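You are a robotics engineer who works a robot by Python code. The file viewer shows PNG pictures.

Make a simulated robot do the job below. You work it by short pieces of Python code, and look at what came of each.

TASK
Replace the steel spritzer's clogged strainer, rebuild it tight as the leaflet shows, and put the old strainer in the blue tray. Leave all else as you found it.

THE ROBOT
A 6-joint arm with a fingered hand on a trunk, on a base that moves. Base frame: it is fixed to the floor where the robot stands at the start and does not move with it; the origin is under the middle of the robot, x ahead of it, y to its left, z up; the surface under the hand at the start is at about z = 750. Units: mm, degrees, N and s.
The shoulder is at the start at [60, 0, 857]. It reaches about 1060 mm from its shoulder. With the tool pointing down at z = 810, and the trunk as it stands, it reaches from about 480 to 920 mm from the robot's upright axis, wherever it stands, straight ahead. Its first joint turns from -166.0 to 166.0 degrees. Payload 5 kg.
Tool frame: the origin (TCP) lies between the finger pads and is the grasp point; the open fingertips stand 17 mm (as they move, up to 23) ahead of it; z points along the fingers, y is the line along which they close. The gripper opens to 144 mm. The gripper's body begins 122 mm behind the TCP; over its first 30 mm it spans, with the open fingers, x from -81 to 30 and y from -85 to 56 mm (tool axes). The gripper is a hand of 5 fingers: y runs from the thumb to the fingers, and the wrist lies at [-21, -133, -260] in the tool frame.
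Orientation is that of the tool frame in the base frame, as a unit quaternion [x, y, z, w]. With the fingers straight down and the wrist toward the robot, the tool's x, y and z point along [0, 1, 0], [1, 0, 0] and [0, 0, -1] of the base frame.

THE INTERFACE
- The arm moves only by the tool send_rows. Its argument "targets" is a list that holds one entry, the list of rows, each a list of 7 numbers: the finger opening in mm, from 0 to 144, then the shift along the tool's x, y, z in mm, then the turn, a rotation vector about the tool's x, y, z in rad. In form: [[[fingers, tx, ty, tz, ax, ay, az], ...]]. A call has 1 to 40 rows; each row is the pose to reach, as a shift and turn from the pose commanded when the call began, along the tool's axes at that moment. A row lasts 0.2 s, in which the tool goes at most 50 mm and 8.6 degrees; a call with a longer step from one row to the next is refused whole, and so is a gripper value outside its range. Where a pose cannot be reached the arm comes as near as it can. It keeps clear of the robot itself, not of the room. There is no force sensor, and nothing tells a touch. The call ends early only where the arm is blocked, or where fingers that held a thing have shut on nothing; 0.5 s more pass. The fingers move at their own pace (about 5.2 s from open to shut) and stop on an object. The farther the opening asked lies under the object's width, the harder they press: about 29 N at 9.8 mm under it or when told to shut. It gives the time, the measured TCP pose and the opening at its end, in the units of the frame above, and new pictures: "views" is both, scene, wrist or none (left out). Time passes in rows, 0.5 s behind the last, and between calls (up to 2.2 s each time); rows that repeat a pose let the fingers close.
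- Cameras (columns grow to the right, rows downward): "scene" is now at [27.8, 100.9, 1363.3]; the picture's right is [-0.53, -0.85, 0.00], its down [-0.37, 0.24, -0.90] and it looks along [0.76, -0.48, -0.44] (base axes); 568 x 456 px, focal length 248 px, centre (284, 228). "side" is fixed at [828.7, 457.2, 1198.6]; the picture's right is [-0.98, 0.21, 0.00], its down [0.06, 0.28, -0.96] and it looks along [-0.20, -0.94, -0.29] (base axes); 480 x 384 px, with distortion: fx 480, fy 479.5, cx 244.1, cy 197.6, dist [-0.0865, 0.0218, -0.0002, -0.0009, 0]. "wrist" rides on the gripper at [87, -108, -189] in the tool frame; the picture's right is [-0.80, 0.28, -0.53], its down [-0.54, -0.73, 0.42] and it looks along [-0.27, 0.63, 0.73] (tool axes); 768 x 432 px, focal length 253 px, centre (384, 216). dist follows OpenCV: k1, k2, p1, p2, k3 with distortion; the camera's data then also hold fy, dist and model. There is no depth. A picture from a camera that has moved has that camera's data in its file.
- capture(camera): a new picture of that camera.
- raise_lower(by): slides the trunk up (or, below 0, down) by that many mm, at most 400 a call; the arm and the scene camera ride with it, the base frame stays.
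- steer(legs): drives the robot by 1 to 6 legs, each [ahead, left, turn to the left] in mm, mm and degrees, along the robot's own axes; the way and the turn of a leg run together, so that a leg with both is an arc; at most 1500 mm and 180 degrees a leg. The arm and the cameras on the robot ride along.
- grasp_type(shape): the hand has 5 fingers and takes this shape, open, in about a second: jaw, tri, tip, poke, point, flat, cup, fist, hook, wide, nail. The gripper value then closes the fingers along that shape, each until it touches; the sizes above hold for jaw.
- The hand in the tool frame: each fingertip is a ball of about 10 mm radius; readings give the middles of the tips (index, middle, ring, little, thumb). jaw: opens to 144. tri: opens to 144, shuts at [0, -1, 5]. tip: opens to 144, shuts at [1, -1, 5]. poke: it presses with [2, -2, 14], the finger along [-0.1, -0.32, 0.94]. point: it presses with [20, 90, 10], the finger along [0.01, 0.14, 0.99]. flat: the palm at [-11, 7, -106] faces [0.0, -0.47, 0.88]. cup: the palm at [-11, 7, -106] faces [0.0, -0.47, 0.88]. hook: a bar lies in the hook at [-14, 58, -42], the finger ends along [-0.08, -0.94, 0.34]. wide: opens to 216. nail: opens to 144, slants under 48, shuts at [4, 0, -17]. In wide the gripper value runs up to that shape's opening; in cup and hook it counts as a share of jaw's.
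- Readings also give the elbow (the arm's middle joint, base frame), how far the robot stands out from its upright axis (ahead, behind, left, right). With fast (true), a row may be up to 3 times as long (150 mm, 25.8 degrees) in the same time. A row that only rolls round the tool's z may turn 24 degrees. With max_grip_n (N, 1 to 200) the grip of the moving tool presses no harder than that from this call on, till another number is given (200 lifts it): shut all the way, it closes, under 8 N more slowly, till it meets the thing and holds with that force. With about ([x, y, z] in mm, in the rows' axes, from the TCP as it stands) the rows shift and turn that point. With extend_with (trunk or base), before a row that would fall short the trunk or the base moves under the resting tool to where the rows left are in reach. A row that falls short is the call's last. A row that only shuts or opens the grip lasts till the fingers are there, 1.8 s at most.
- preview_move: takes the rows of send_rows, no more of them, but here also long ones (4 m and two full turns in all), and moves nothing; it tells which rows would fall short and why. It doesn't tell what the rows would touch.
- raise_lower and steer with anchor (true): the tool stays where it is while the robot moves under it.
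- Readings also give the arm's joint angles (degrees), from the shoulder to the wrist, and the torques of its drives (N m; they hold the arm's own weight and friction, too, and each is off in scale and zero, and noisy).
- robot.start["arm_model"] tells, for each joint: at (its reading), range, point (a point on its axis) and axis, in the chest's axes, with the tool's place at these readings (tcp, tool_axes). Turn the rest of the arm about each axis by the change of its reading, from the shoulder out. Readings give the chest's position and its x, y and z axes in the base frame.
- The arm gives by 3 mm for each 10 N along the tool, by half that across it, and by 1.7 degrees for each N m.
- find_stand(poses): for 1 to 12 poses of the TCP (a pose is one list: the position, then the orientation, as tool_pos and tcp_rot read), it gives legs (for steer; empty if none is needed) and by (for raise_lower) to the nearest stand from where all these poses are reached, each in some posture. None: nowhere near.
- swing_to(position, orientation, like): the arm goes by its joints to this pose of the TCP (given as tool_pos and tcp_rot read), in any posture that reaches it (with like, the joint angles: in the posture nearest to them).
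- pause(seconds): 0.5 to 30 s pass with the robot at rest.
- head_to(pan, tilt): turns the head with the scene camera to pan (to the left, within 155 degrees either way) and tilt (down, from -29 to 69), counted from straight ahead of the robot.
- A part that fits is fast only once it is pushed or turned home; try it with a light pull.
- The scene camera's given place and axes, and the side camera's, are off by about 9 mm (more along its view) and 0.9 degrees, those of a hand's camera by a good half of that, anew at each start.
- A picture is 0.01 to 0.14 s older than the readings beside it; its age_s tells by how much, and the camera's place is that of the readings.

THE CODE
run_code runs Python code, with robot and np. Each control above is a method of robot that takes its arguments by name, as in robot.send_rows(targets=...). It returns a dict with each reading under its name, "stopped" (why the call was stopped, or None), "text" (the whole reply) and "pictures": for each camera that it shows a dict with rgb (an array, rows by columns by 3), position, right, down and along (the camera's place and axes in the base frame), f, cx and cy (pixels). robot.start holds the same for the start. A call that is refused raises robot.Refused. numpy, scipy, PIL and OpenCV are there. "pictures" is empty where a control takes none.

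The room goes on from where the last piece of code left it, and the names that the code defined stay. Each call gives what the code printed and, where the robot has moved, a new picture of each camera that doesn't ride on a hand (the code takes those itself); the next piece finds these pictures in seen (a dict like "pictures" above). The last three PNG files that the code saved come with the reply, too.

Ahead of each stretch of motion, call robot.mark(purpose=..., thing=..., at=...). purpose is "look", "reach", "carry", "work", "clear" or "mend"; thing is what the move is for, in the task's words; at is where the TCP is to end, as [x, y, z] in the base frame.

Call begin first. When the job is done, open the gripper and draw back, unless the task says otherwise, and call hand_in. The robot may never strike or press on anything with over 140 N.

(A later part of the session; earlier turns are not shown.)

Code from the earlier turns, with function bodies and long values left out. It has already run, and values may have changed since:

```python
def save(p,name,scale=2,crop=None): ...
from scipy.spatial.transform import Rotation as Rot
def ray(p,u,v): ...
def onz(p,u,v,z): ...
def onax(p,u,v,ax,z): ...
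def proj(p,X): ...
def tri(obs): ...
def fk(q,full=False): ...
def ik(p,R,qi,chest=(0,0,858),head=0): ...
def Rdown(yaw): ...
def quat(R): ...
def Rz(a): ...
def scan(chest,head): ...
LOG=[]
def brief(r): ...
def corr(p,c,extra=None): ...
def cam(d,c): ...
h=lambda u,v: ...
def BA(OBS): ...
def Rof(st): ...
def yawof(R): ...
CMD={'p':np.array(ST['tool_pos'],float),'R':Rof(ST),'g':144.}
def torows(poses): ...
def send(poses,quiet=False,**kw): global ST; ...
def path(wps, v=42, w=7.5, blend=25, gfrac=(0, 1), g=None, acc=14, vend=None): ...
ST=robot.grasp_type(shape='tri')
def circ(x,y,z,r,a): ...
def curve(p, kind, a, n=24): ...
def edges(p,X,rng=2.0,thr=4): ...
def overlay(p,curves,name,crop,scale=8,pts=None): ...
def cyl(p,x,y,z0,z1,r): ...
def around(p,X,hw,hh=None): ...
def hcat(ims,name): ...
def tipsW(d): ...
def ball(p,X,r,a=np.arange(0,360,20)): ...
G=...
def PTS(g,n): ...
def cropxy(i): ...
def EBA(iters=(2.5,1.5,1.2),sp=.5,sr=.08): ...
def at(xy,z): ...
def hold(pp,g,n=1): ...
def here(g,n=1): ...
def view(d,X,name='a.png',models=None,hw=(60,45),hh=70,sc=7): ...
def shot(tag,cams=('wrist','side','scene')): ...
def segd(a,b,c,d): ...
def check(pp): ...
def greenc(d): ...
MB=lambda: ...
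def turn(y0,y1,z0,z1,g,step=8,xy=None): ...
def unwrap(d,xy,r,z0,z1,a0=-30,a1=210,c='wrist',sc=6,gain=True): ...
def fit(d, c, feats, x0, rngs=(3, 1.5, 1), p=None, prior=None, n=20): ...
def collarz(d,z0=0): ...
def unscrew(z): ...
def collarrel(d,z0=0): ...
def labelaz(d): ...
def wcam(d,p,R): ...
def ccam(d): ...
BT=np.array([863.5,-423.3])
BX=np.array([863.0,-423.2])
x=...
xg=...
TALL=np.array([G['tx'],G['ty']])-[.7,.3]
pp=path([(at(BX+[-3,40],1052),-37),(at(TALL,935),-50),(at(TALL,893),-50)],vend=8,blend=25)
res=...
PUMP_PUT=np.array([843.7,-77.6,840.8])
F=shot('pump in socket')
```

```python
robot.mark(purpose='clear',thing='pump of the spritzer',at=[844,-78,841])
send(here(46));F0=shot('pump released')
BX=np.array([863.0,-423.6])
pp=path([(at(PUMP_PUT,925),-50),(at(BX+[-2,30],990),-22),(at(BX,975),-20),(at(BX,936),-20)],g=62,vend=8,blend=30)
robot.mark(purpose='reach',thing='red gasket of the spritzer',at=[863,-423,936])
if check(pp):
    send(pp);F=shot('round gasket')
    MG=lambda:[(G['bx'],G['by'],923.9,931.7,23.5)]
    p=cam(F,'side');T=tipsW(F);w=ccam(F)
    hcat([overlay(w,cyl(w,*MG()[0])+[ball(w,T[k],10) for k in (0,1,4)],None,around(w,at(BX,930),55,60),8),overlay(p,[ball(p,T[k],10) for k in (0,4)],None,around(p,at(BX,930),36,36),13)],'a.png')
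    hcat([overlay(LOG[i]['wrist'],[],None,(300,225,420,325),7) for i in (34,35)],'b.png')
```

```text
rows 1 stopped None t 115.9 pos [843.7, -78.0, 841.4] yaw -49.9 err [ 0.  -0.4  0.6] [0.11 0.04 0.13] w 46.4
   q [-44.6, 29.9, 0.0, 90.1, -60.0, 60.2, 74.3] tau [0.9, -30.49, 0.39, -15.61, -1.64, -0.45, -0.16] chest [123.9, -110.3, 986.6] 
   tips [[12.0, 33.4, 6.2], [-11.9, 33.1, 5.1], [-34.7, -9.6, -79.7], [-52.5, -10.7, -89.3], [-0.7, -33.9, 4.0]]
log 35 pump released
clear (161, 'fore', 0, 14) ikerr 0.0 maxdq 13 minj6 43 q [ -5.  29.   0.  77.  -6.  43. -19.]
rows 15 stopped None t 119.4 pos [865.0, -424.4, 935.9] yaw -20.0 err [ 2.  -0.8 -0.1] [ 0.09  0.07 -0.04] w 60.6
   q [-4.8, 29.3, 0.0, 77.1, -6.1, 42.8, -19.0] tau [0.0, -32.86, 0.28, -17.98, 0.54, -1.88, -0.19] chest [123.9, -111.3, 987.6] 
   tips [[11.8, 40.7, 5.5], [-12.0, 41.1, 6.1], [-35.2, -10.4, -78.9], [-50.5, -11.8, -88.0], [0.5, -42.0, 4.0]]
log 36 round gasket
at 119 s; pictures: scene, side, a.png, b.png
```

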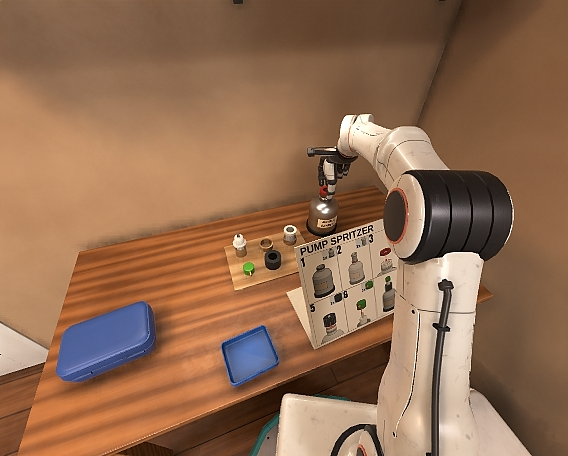

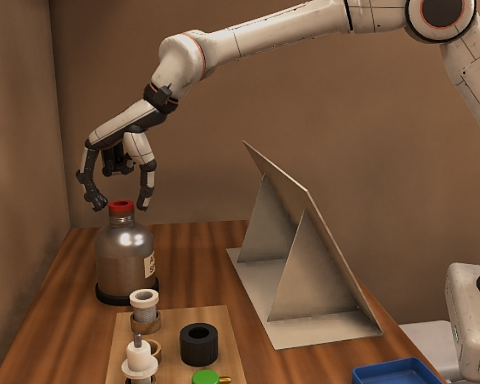

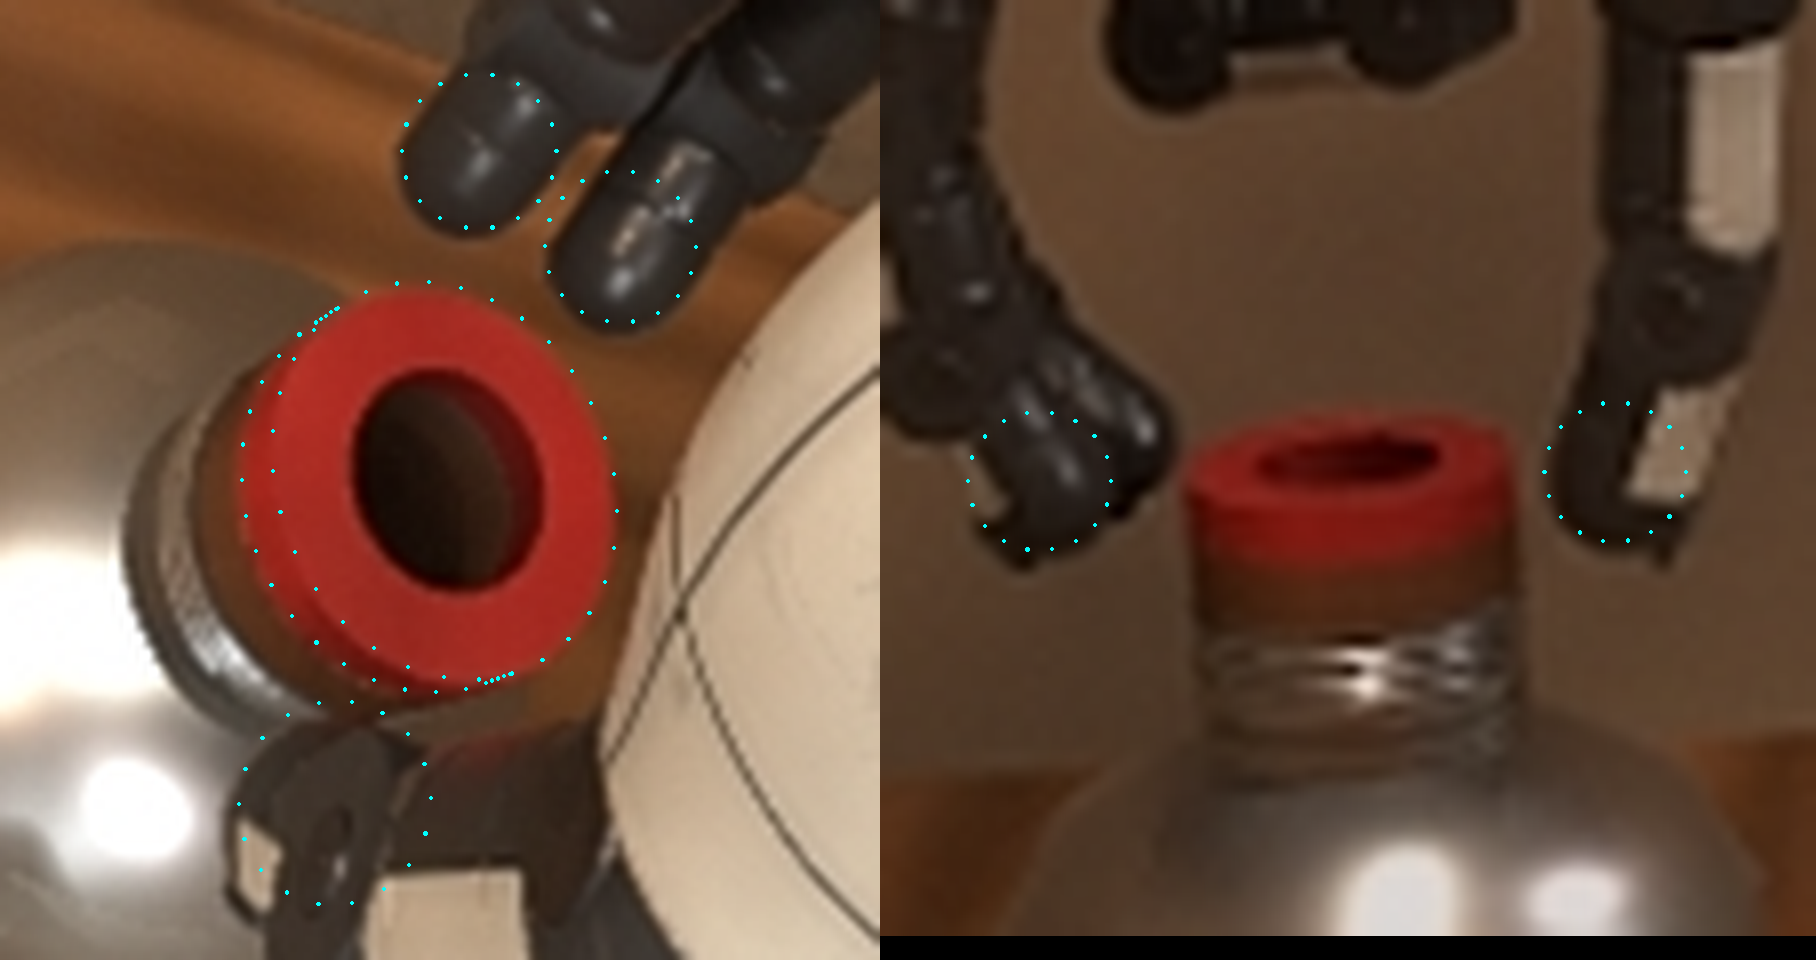

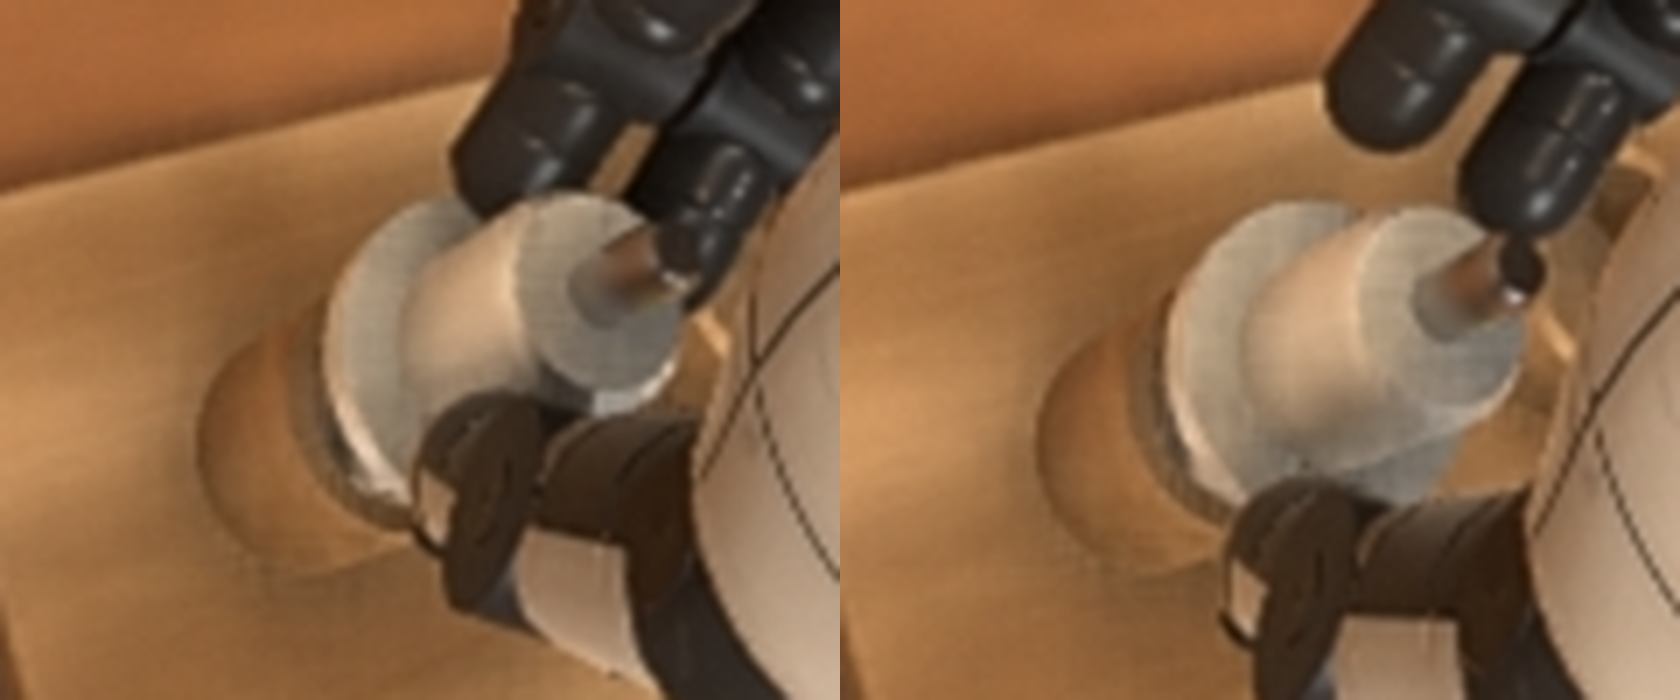

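```python
GASK_GRIP=np.array([862.4,-423.3,934.1])
send(hold([(GASK_GRIP,Rdown(-20),56)],0),max_grip_n=5);F=shot('gasket gripped')
p=cam(F,'side');T=tipsW(F);w=ccam(F)
hcat([overlay(w,[],None,around(w,at(BX,930),55,60),8),overlay(p,[ball(p,T[k],10) for k in (0,4)],None,around(p,at(BX,930),36,36),13)],'a.png')
if ST['gripper_width']<47:
    robot.mark(purpose='carry',thing='red gasket of the spritzer',at=[756,-81,794])
    send(path([(GASK_GRIP+[0,0,14],-20)],v=6,acc=3,vend=6));F=shot('gasket up')
    p=cam(F,'side');w=ccam(F)
    hcat([overlay(w,[],None,around(w,at(BX,944),55,60),8),overlay(p,[],None,around(p,at(BX,930),36,36),13)],'b.png')
```

```text
rows 2 stopped None t 121.6 pos [862.6, -425.1, 933.9] yaw -20.0 err [ 0.2 -1.8 -0.2] [ 0.09  0.07 -0.04] w 39.3
   q [-4.8, 29.2, 0.0, 77.6, -6.0, 42.3, -18.9] tau [0.59, -31.84, 0.28, -18.15, 0.65, -1.81, -0.19] chest [123.9, -111.3, 987.6] 
   tips [[11.8, 27.8, 4.8], [-12.7, 26.7, 4.7], [-34.1, -9.3, -85.7], [-51.4, -9.7, -95.0], [0.3, -33.4, 4.0]]
log 37 gasket gripped
rows 3 stopped None t 122.6 pos [864.2, -424.1, 948.1] yaw -20.0 err [ 1.8 -0.8  0. ] [ 0.09  0.07 -0.04] w 38.2
   q [-4.8, 28.7, 0.0, 76.4, -6.7, 44.3, -19.3] tau [0.45, -32.6, 0.29, -17.97, 0.62, -1.79, -0.22] chest [123.9, -111.3, 987.6] 
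   tips [[13.6, 28.7, 6.3], [-12.7, 26.7, 4.7], [-35.8, -9.6, -86.7], [-52.1, -8.3, -94.9], [0.3, -33.4, 4.0]]
log 38 gasket up
at 123 s; pictures: scene, side, a.png, b.png
```

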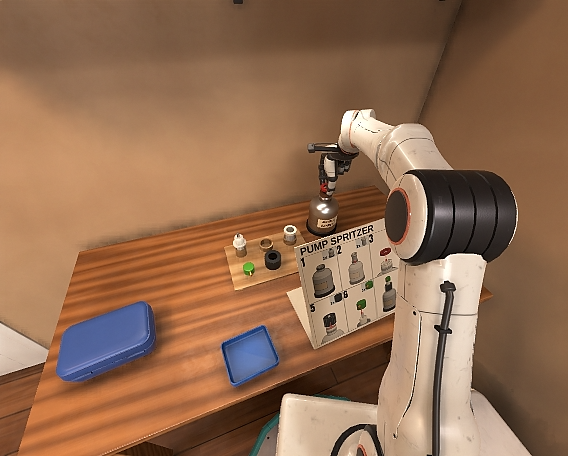

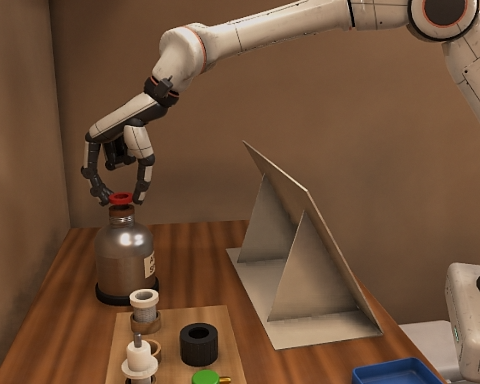

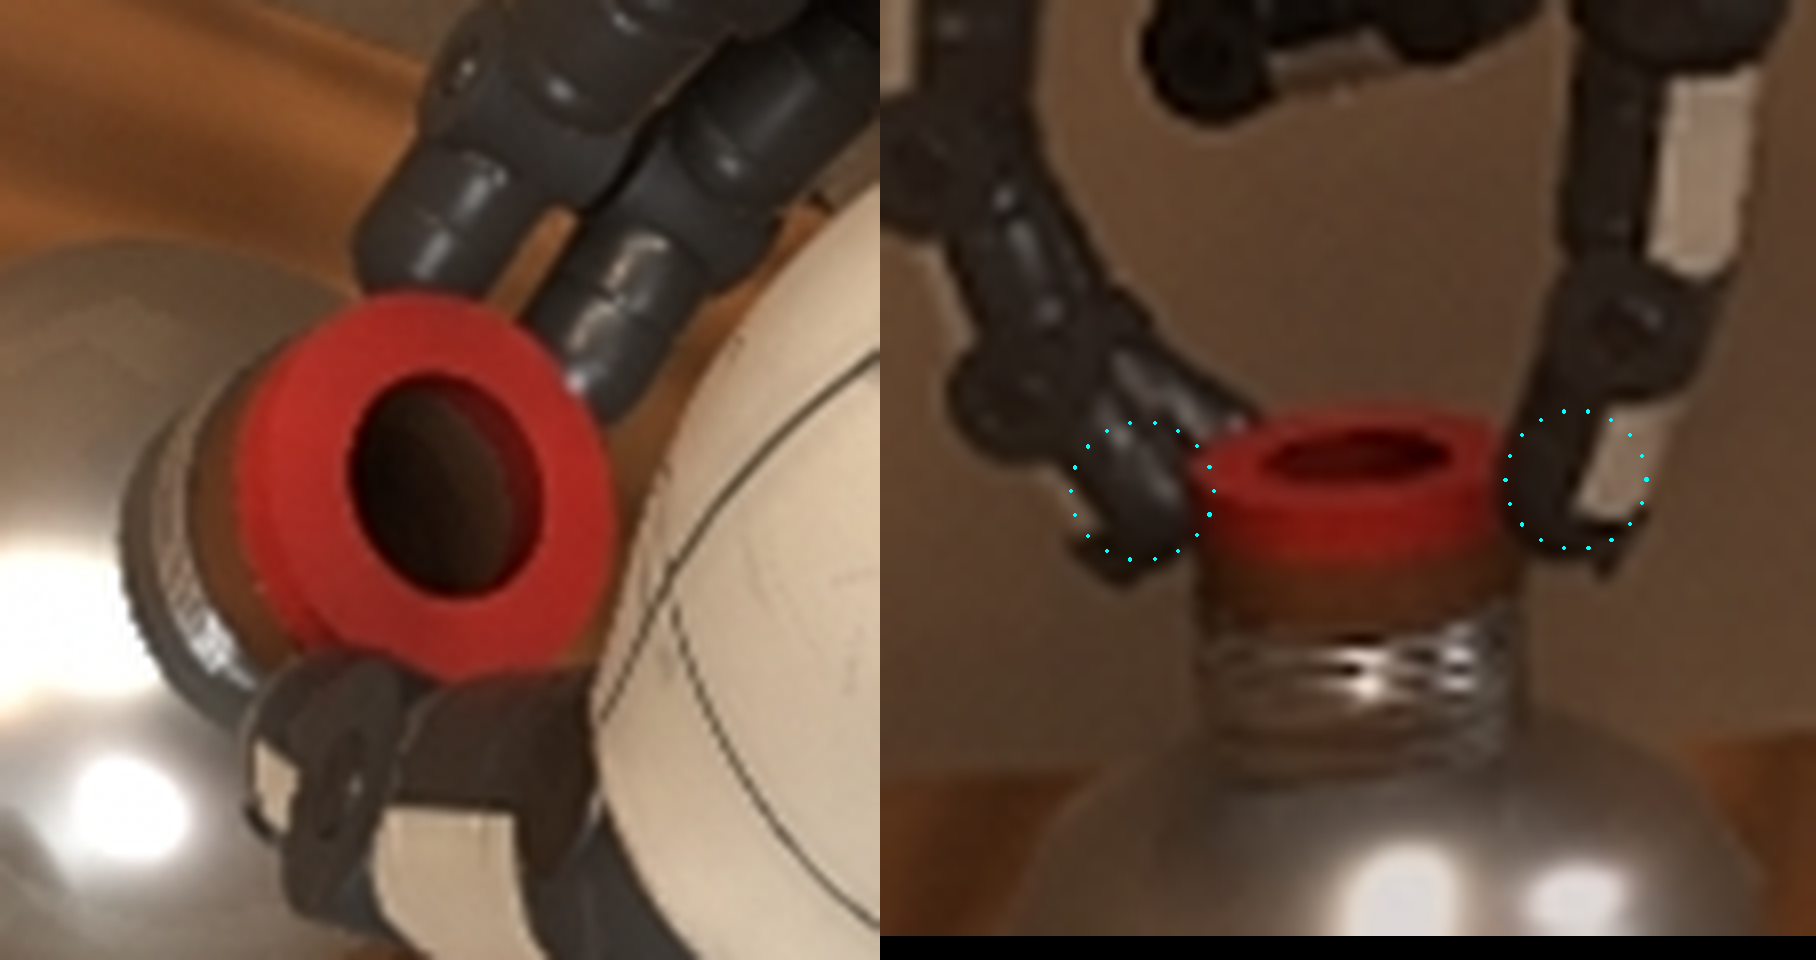

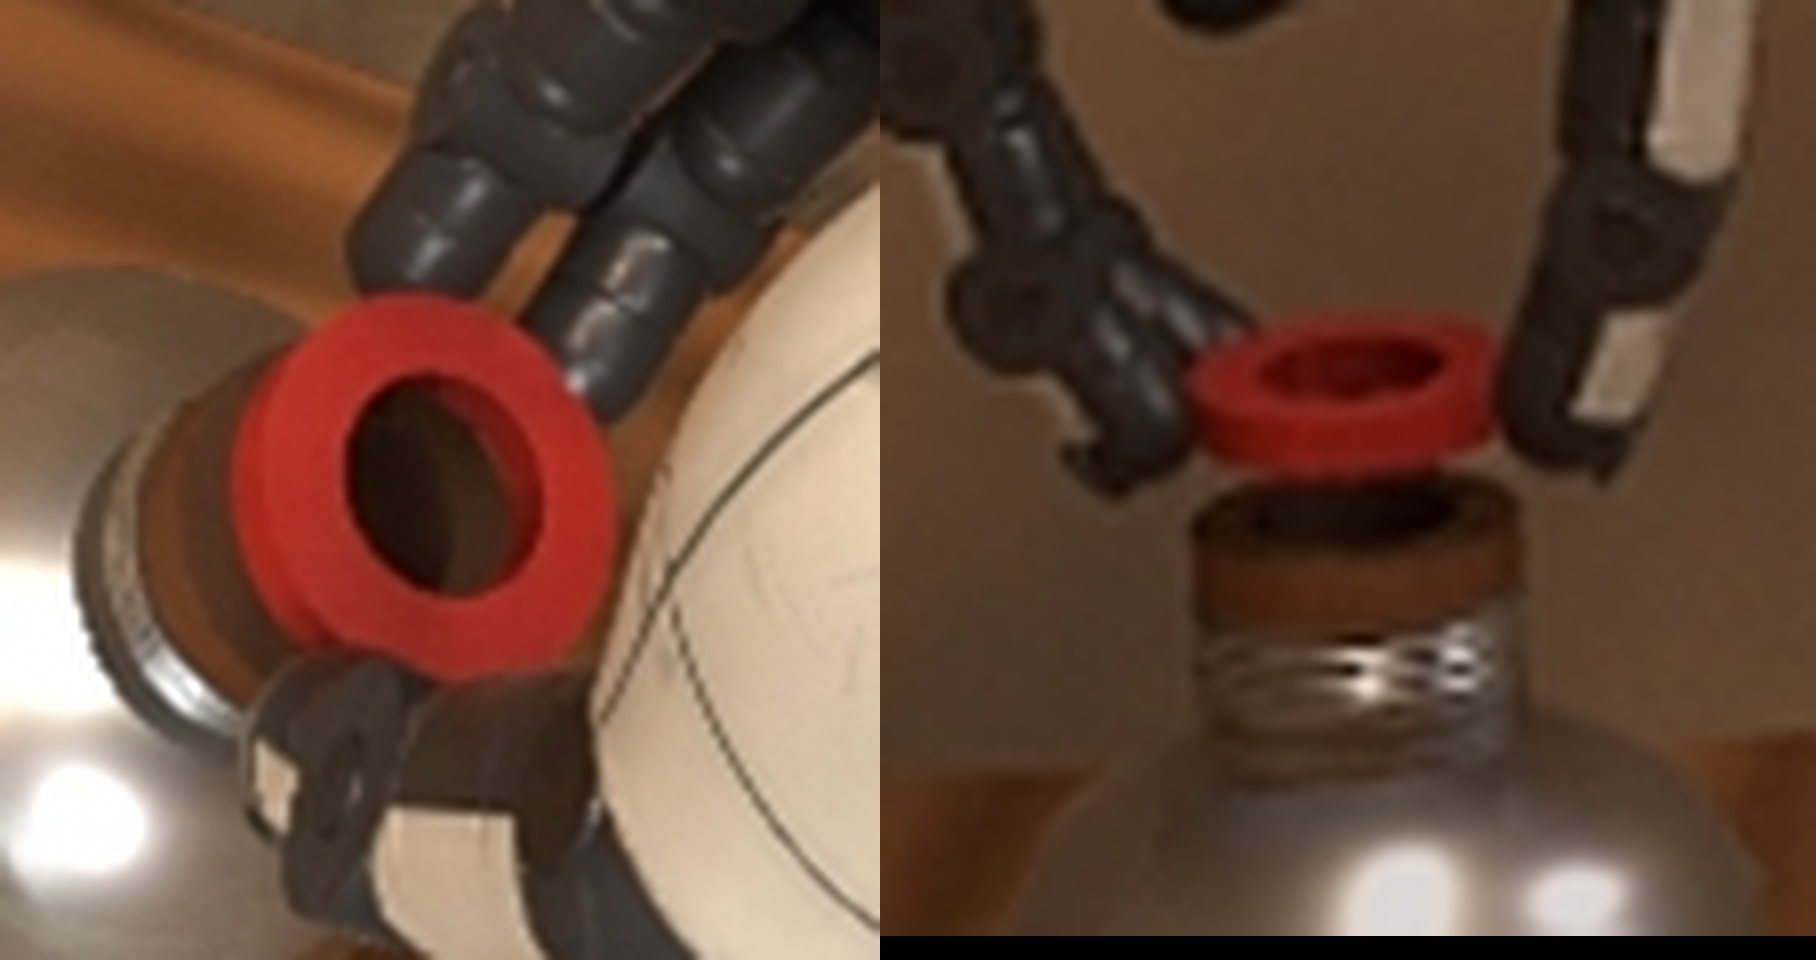

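```python
hs=[]
for i in (11,13,15,24):
    x,res=fit(LOG[i],'wrist',lambda x:[('arc',(x[0],x[1],x[2]-1,18.4,95,235)),('near',(x[0],x[1],G['bz']+1,18.4)),('right',(x[0],x[1],760,782,18.4))],[757,-80,784]);print(i,x,res);hs.append(x)
x,res=fit(LOG[8],'wrist',lambda x:[('arc',(x[0],x[1],783,18.4,140,265)),('arc',(x[0],x[1],G['bz']+1,18.4,-75,50))],[757,-80],p={'wrist':ccam(LOG[8])});print('close',x,res)
print('side',fit(F,'side',lambda x:[('far',(x[0],-80.5,x[1]-1,18.4))],[757,784]))
_curve=curve
def curve(p,kind,a,n=24):
    if kind!='tarc': return _curve(p,kind,a,n)
    # tilted arc: centre(3), tilt about x and y (deg), height along the axis, radius, from, to
    c=np.array(a[:3]);R=Rot.from_rotvec(np.radians([a[3],a[4],0])).as_matrix()
    d=p['position'][:2]-c[:2];az=np.degrees(np.arctan2(d[1],d[0]))
    return c+circ(0,0,a[5],a[6],az+np.linspace(a[7],a[8],n))@R.T
def gasketfit(d,x0):
    return fit(d,'wrist',lambda x:[('tarc',(*x,3.9,13.2,-110,110)),('tarc',(*x,3.9,23.5,115,270)),('tarc',(*x,-3.9,23.5,-75,15))],x0,p={'wrist':ccam(d)},prior=[5,5,2,5,5])
print(gasketfit(LOG[36],[863,-423.6,927.8,0,0]),gasketfit(LOG[38],[863,-423.6,941.8,0,0]))
```

```text
11 [757.82 -81.45 784.42] 0.09
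13 [757.58 -80.5  784.62] 0.1
15 [755.13 -80.99 784.81] 0.1
24 [757.95 -79.79 784.97] 0.1
close [757.65 -78.55] 0.09
side (array([758.08, 783.77]), 0.1)
(array([ 862.4 , -422.43,  928.52,    0.14,   -0.11]), 0.1) (array([ 861.93, -423.18,  942.02,   -2.74,    0.8 ]), 0.09)
at 123 s; pictures: none, as the robot has not moved
```

```python
HEAD_T=np.array([757.7,-80.])
GASK_PUT=np.array([757.6,-80.0,794.5])
pp=path([(at(GASK_GRIP,975),-20),(at(GASK_PUT+[8,-28,0],865),-45),(at(GASK_PUT,838),-45),(GASK_PUT,-45)],v=38,vend=5,blend=20)
if check(pp):
    send(pp);F=shot('gasket on head');print(gasketfit(F,[757.3,-80,788.4,0,0]))
    w=ccam(F);hcat([overlay(w,cyl(w,*HEAD_T,757.6,784.3,18.4),None,around(w,at(HEAD_T,785),75,70),7),overlay(F['side'],[],None,(150,290,260,384),7)],'a.png')
```

```text
clear (87, 'palm', 2, 9) ikerr 0.0 maxdq 12 minj6 39 q [-46.  21.   0. 111. -66.  48.  89.]
rows 17 stopped None t 126.8 pos [757.1, -79.7, 794.0] yaw -45.0 err [-0.5  0.3 -0.5] [0.23 0.34 0.03] w 39.6
   q [-46.0, 21.0, 0.0, 111.3, -65.2, 47.9, 87.8] tau [0.4, -26.49, 0.53, -14.15, -1.33, 0.07, -0.19] chest [124.6, -111.0, 986.6] 
   tips [[13.6, 28.7, 6.3], [-12.7, 26.7, 4.7], [-34.5, -7.5, -88.3], [-52.5, -10.2, -95.8], [0.3, -33.4, 4.0]]
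log 39 gasket on head
(array([757.54, -80.78, 787.19,  -0.73,   0.16]), 0.11)
at 127 s; pictures: scene, side, a.png
```

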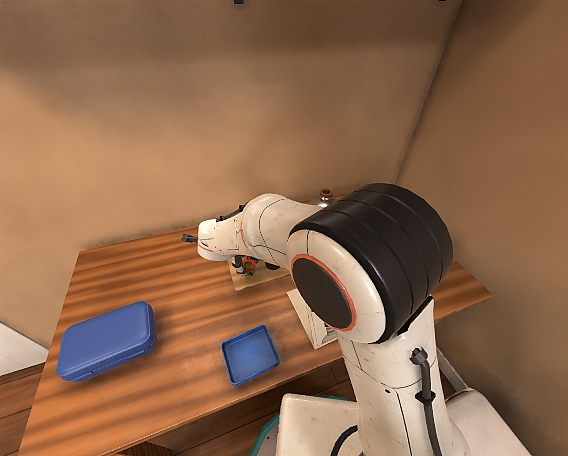

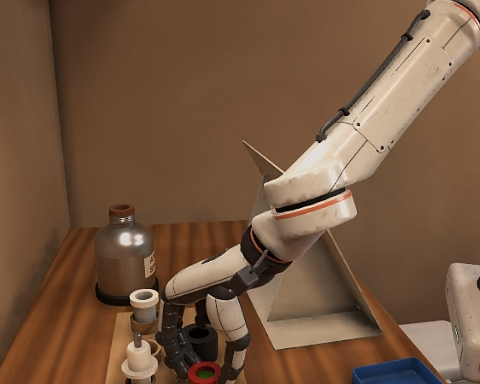

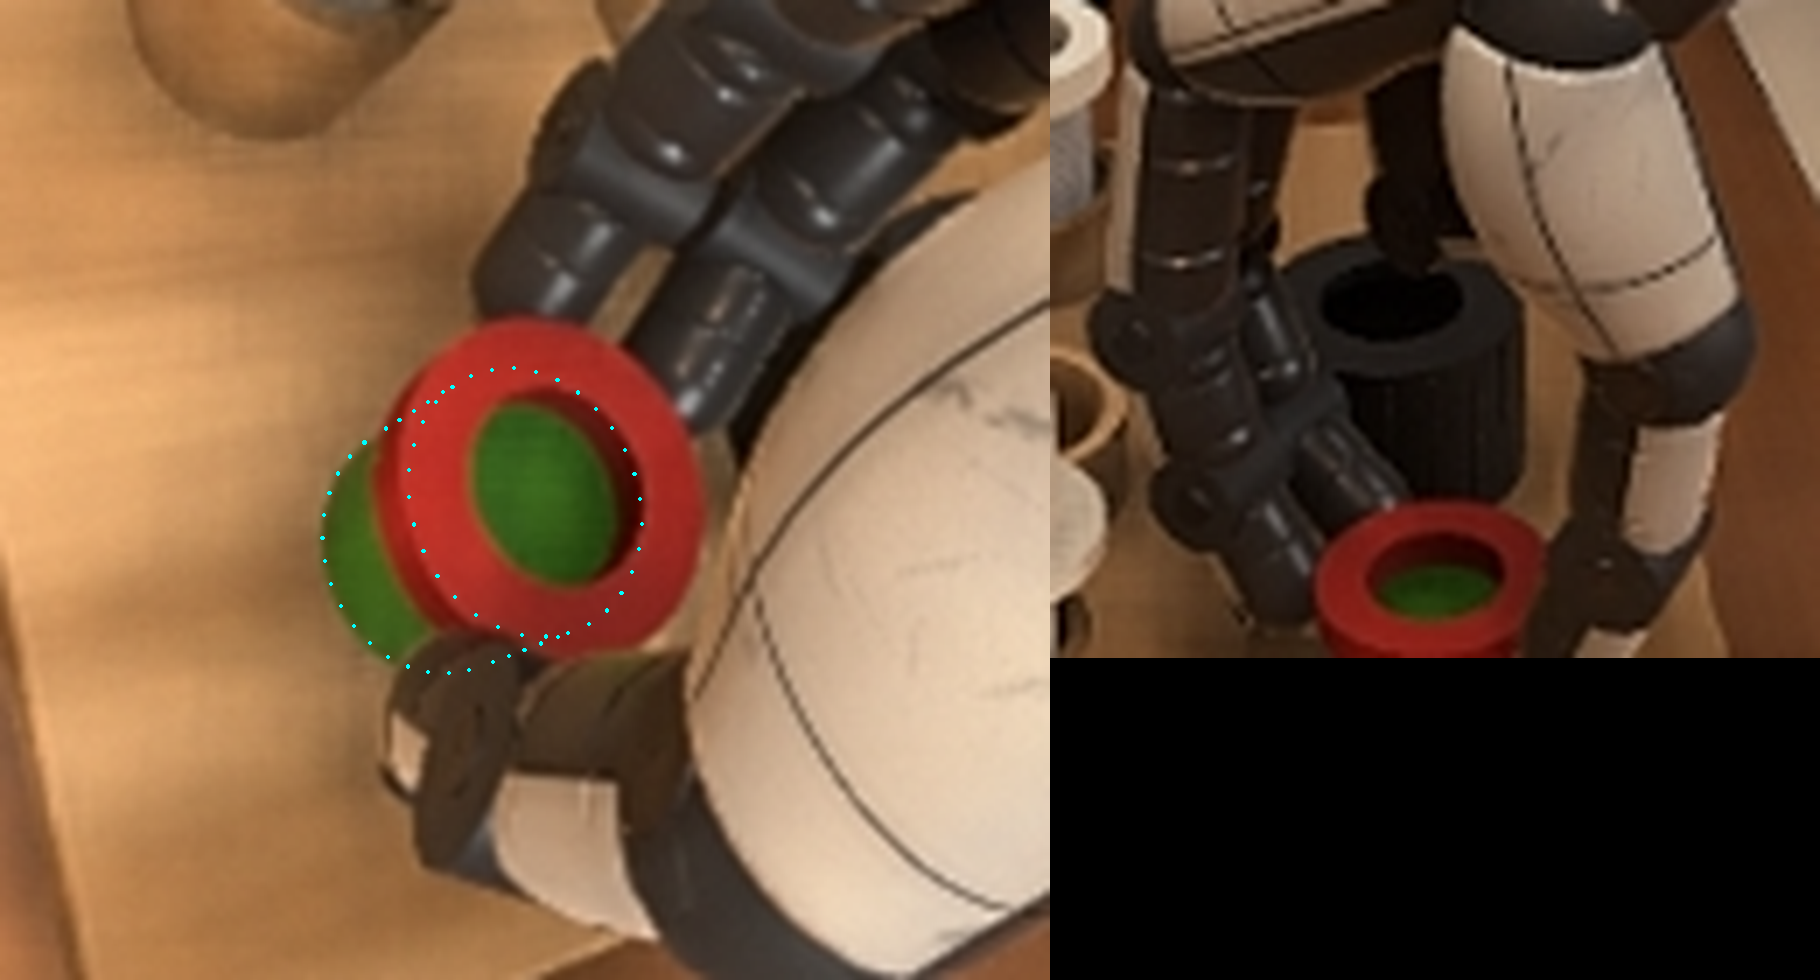

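```python
robot.mark(purpose='clear',thing='red gasket of the spritzer',at=[758,-80,795])
send(here(59),max_grip_n=10);F0=shot('gasket released');print(gasketfit(F0,[757.3,-80,788.2,0,0]))
BX=np.array([862.6,-423.0])
pp=path([(at(GASK_PUT,880),-45),(at(BX+[-8,30],985),-22),(at(BX,968),-20),(at(BX,925.3),-20)],g=60,vend=8,blend=30)
robot.mark(purpose='reach',thing='clogged old strainer',at=[863,-423,925])
if check(pp):
    send(pp);F=shot('round old strainer')
    p=cam(F,'side');T=tipsW(F);w=ccam(F)
    hcat([overlay(w,cyl(w,*BT,914,923.9,23.6),None,around(w,at(BX,922),55,60),8),overlay(p,[ball(p,T[k],10) for k in (0,4)],None,around(p,at(BX,922),36,36),13)],'a.png')
TR=[tri([(cam(LOG[0],'wrist'),*h(*a)),(cam(LOG[1],'wrist'),*h(*b)),(cam(LOG[2],'scene'),*h(*c))]) for a,b,c in [((434,497),(429,541),(445,686)),((578,572),(546,595),(527,651)),((502,704),(481,705),(558,726)),((321,629),(342,647),(467,764))]]
print(TR,np.mean([t[0] for t in TR],0))
```

```text
rows 1 stopped None t 128.4 pos [757.1, -79.7, 794.0] yaw -45.0 err [-0.5  0.3 -0.5] [0.23 0.34 0.03] w 59.5
   q [-46.0, 21.0, 0.0, 111.3, -65.2, 47.9, 87.8] tau [0.51, -25.88, 0.64, -14.37, -1.27, 0.08, -0.28] chest [124.6, -111.0, 986.6] 
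   tips [[11.7, 39.7, 5.9], [-12.2, 40.6, 5.4], [-34.6, -10.2, -78.4], [-52.4, -10.7, -89.1], [-0.8, -41.2, 4.0]]
log 40 gasket released
(array([757.09, -80.7 , 786.26,   1.  ,   0.13]), 0.1)
clear (92, 'palm', 2, 0) ikerr 0.0 maxdq 12 minj6 41 q [ -5.  30.   0.  79.  -5.  41. -19.]
rows 16 stopped None t 132.2 pos [863.6, -422.5, 925.5] yaw -20.1 err [1.  0.5 0.2] [-0.16  0.03 -0.11] w 59.5
   q [-5.0, 29.5, 0.0, 78.4, -5.7, 40.8, -18.3] tau [1.4, -31.95, 0.24, -17.13, 0.71, -1.97, -0.27] chest [124.0, -111.2, 987.0] 
   tips [[12.0, 40.3, 6.3], [-12.2, 40.6, 5.4], [-34.6, -10.2, -78.4], [-52.2, -10.9, -87.8], [-0.6, -40.8, 3.3]]
log 41 round old strainer
[(array([545.55,  60.8 , 780.52]), [1.4, 0.9, 0.7]), (array([553.86, -59.8 , 762.96]), [1.9, 1.1, 2.1]), (array([447.28, -62.58, 755.97]), [0.7, 0.8, 1.4]), (array([443.23,  58.26, 787.84]), [1.4, 1.0, 1.2])] [497.48  -0.83 771.82]
at 132 s; pictures: scene, side, a.png
```

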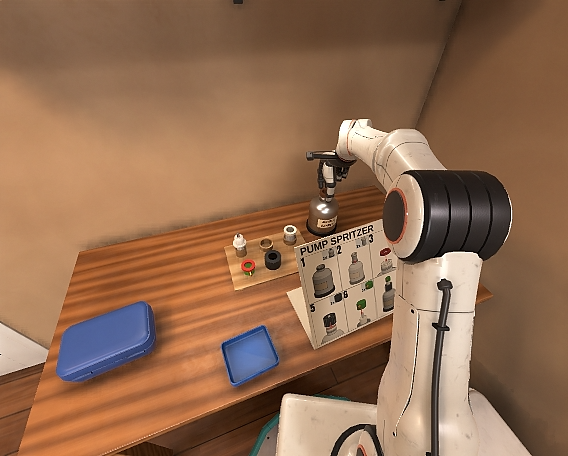

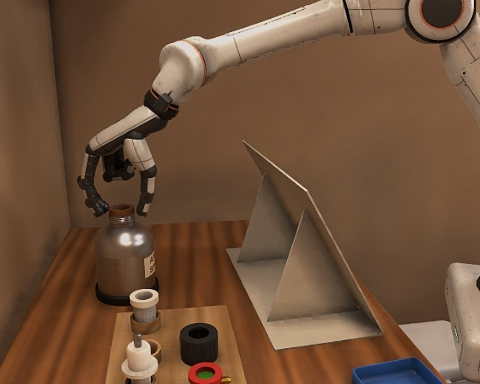

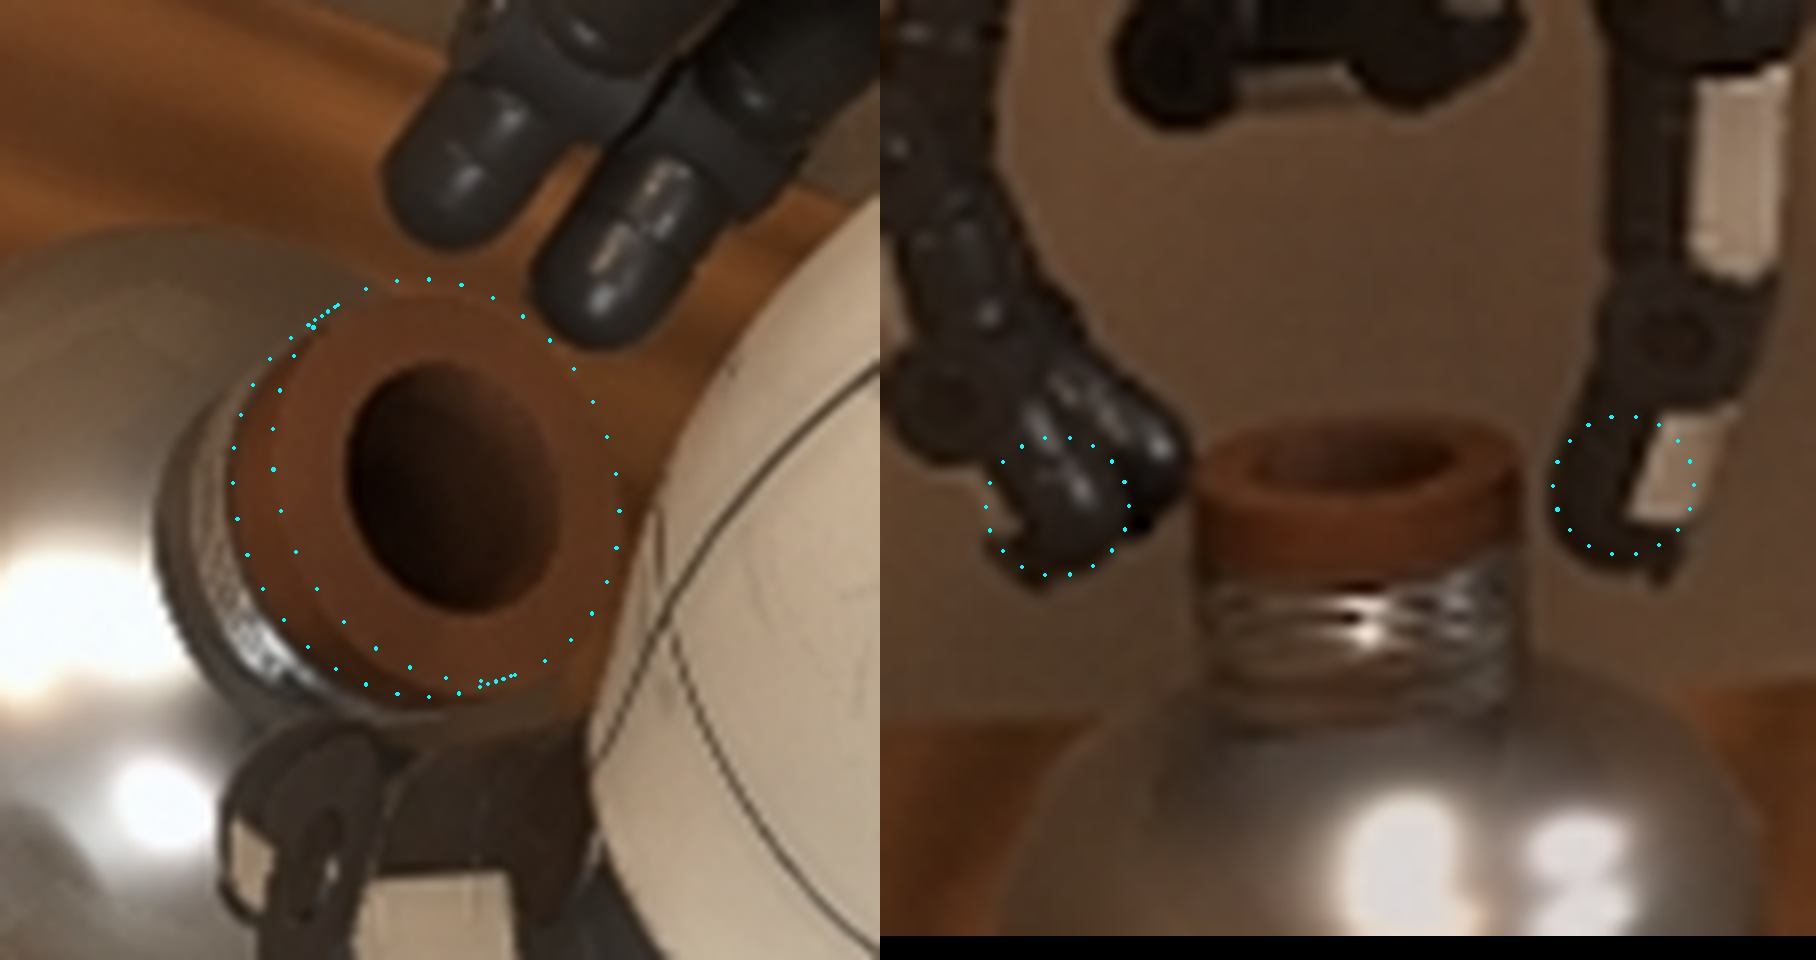

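```python
OLD_GRIP=CMD['p'].copy()
send(here(0),max_grip_n=8);F=shot('old gripped')
robot.mark(purpose='carry',thing='clogged old strainer',at=[500,0,815])
send(path([(at(BX,1000),-20)],v=14,acc=3,vend=14));F=shot('old up')
view(F,at(BX,950),'a.png',hw=(70,45))
```

```text
rows 1 stopped None t 133.9 pos [863.5, -422.8, 925.1] yaw -20.1 err [ 0.9  0.2 -0.2] [-0.16  0.03 -0.11] w 38.7
   q [-4.9, 29.5, 0.0, 78.5, -5.7, 40.8, -18.3] tau [0.19, -32.32, 0.59, -17.98, 0.61, -1.93, -0.19] chest [124.1, -111.2, 987.0] 
   tips [[12.2, 28.6, 6.1], [-12.3, 26.8, 5.3], [-35.1, -9.8, -84.6], [-51.1, -9.9, -93.2], [0.2, -32.6, 4.3]]
log 42 old gripped
rows 8 stopped None t 136.2 pos [864.5, -423.6, 999.8] yaw -20.1 err [ 1.9 -0.6 -0.2] [-0.16  0.03 -0.11] w 37.0
   q [-4.9, 27.8, 0.0, 70.7, -9.7, 52.0, -20.3] tau [0.71, -32.15, 0.49, -18.26, 0.66, -1.74, -0.32] chest [124.0, -111.2, 987.0] 
   tips [[12.2, 28.6, 6.1], [-12.1, 26.4, 6.1], [-36.7, -7.0, -93.2], [-52.9, -7.1, -100.1], [0.2, -32.6, 4.3]]
log 43 old up
at 136 s; pictures: scene, side, a.png
```

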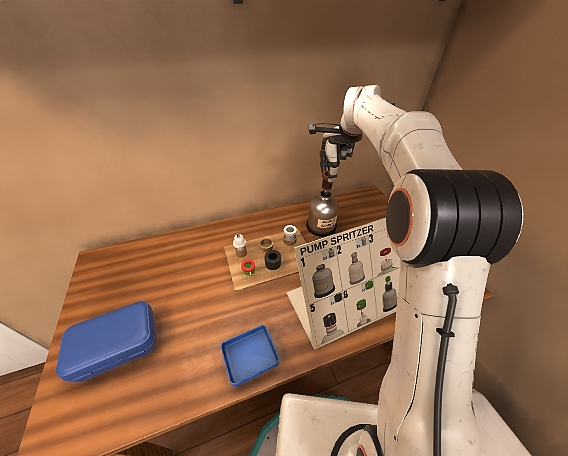

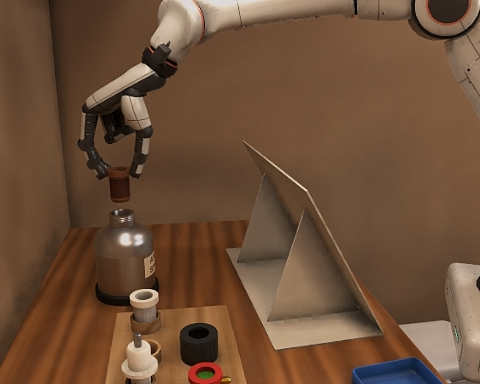

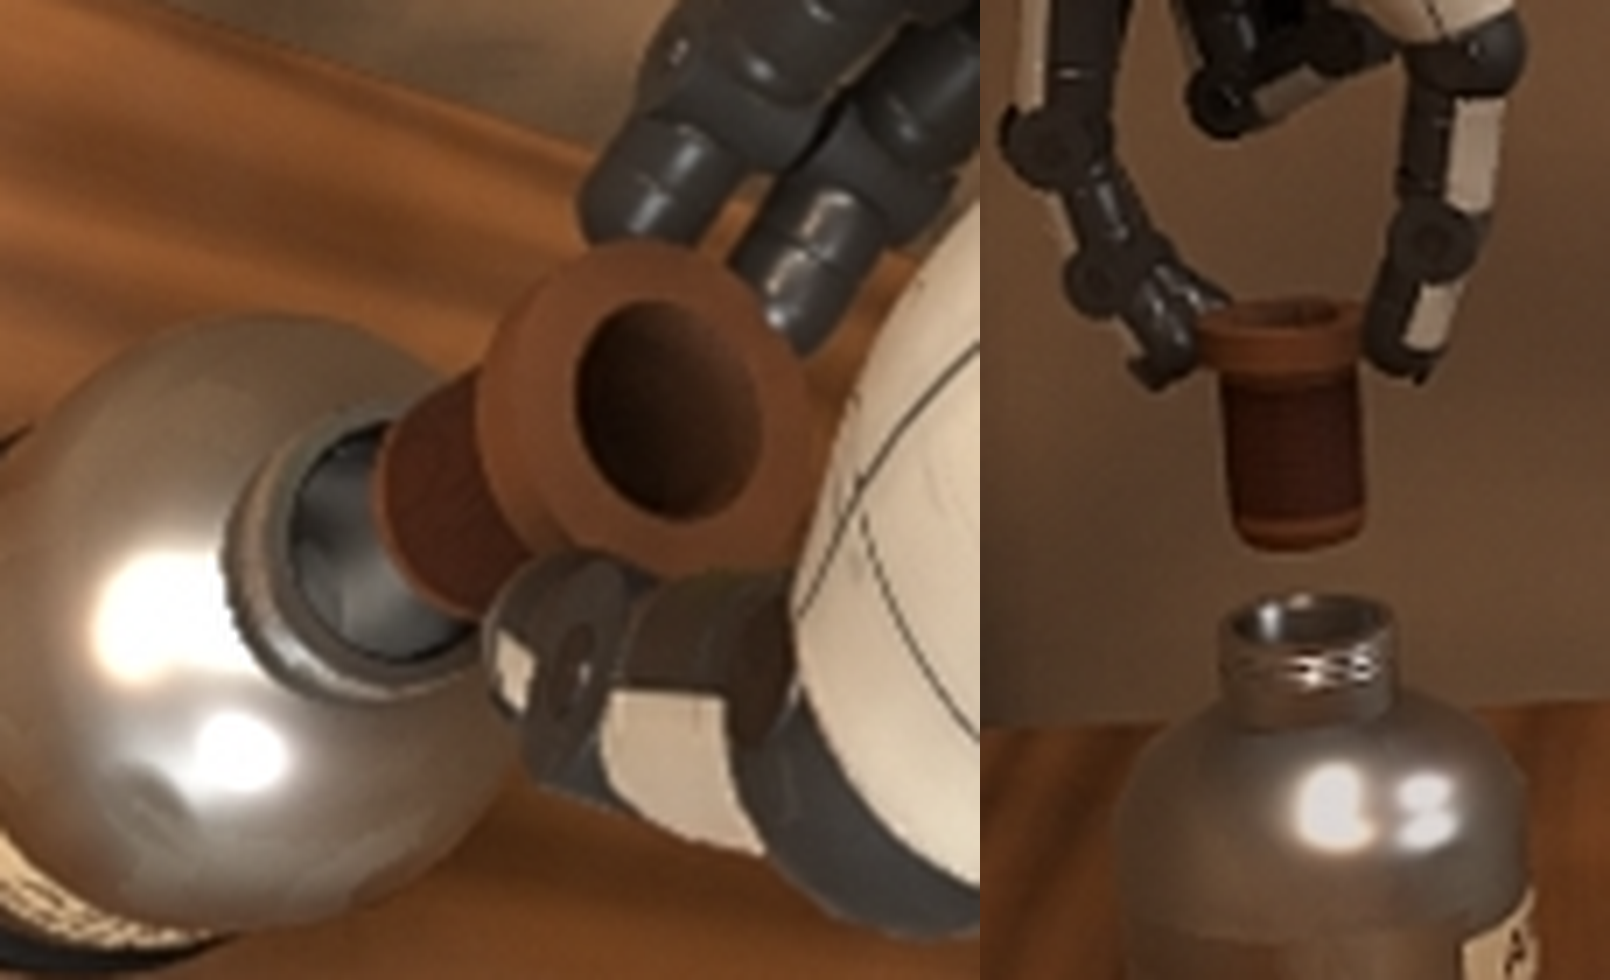

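```python
TRAY=np.array([502.,0])
pp=path([([850,-370,1012],-24),([770,-110,1000],-48),([560,-5,915],-66),(at(TRAY,880),-68),(at(TRAY,821),-68)],v=40,vend=7,blend=70)
for p,R,g in pp: print(p,round(yawof(R)))
print(robot.preview_move(targets=[torows(pp)])['text'])
if check(pp):
    send(pp);F=shot('old over tray');save(F['wrist'],'a.png',2)
```

```text
[ 859.45 -409.74 1003.  ] -21
[ 853.03 -383.22 1008.55] -23
[ 842.37 -345.22 1010.85] -26
[ 830.66 -307.15 1009.1 ] -30
[ 818.95 -269.08 1007.34] -33
[ 807.23 -231.01 1005.59] -37
[ 795.52 -192.94 1003.83] -40
[ 782.77 -155.88 1001.51] -44
[ 764.37 -124.35  996.13] -47
[739.75 -98.88 987.38] -50
[708.93 -79.46 975.28] -53
[675.4  -62.7  961.71] -56
[641.87 -45.93 948.14] -59
[608.34 -29.17 934.56] -62
[574.78 -13.09 920.65] -65
[540.97  -3.71 903.35] -67
[513.74  -1.01 884.11] -68
[503.11  -0.1  862.24] -68
[502.     0.   841.93] -68
[502.     0.   827.98] -68
[502.   0. 821.] -68
every row is in reach
fingertips at the last pose, as now bent (base frame): [[524.0, -21.0, 815.0], [502.0, -30.0, 815.0], [467.0, -7.0, 914.0], [451.0, -14.0, 921.0], [491.0, 30.0, 817.0]]
clear (67, 'palm', 2, 12) ikerr 0.0 maxdq 11 minj6 50 q [-75.   1.   0. 134. -59.  79. 112.]
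rows 21 stopped None t 140.8 pos [503.7, -0.5, 820.6] yaw -67.9 err [ 1.7 -0.5 -0.4] [-0.11 -0.02  0.15] w 37.3
   q [-74.5, 0.4, 0.0, 133.9, -59.6, 79.2, 111.7] tau [0.56, -15.88, 0.34, -11.4, -1.4, 0.91, -0.24] chest [123.8, -110.9, 986.4] 
   tips [[12.2, 28.6, 6.1], [-12.2, 26.6, 5.4], [-35.5, -6.4, -93.9], [-52.5, -7.1, -99.8], [-0.1, -32.8, 4.2]]
log 44 old over tray
at 141 s; pictures: scene, side, a.png
```

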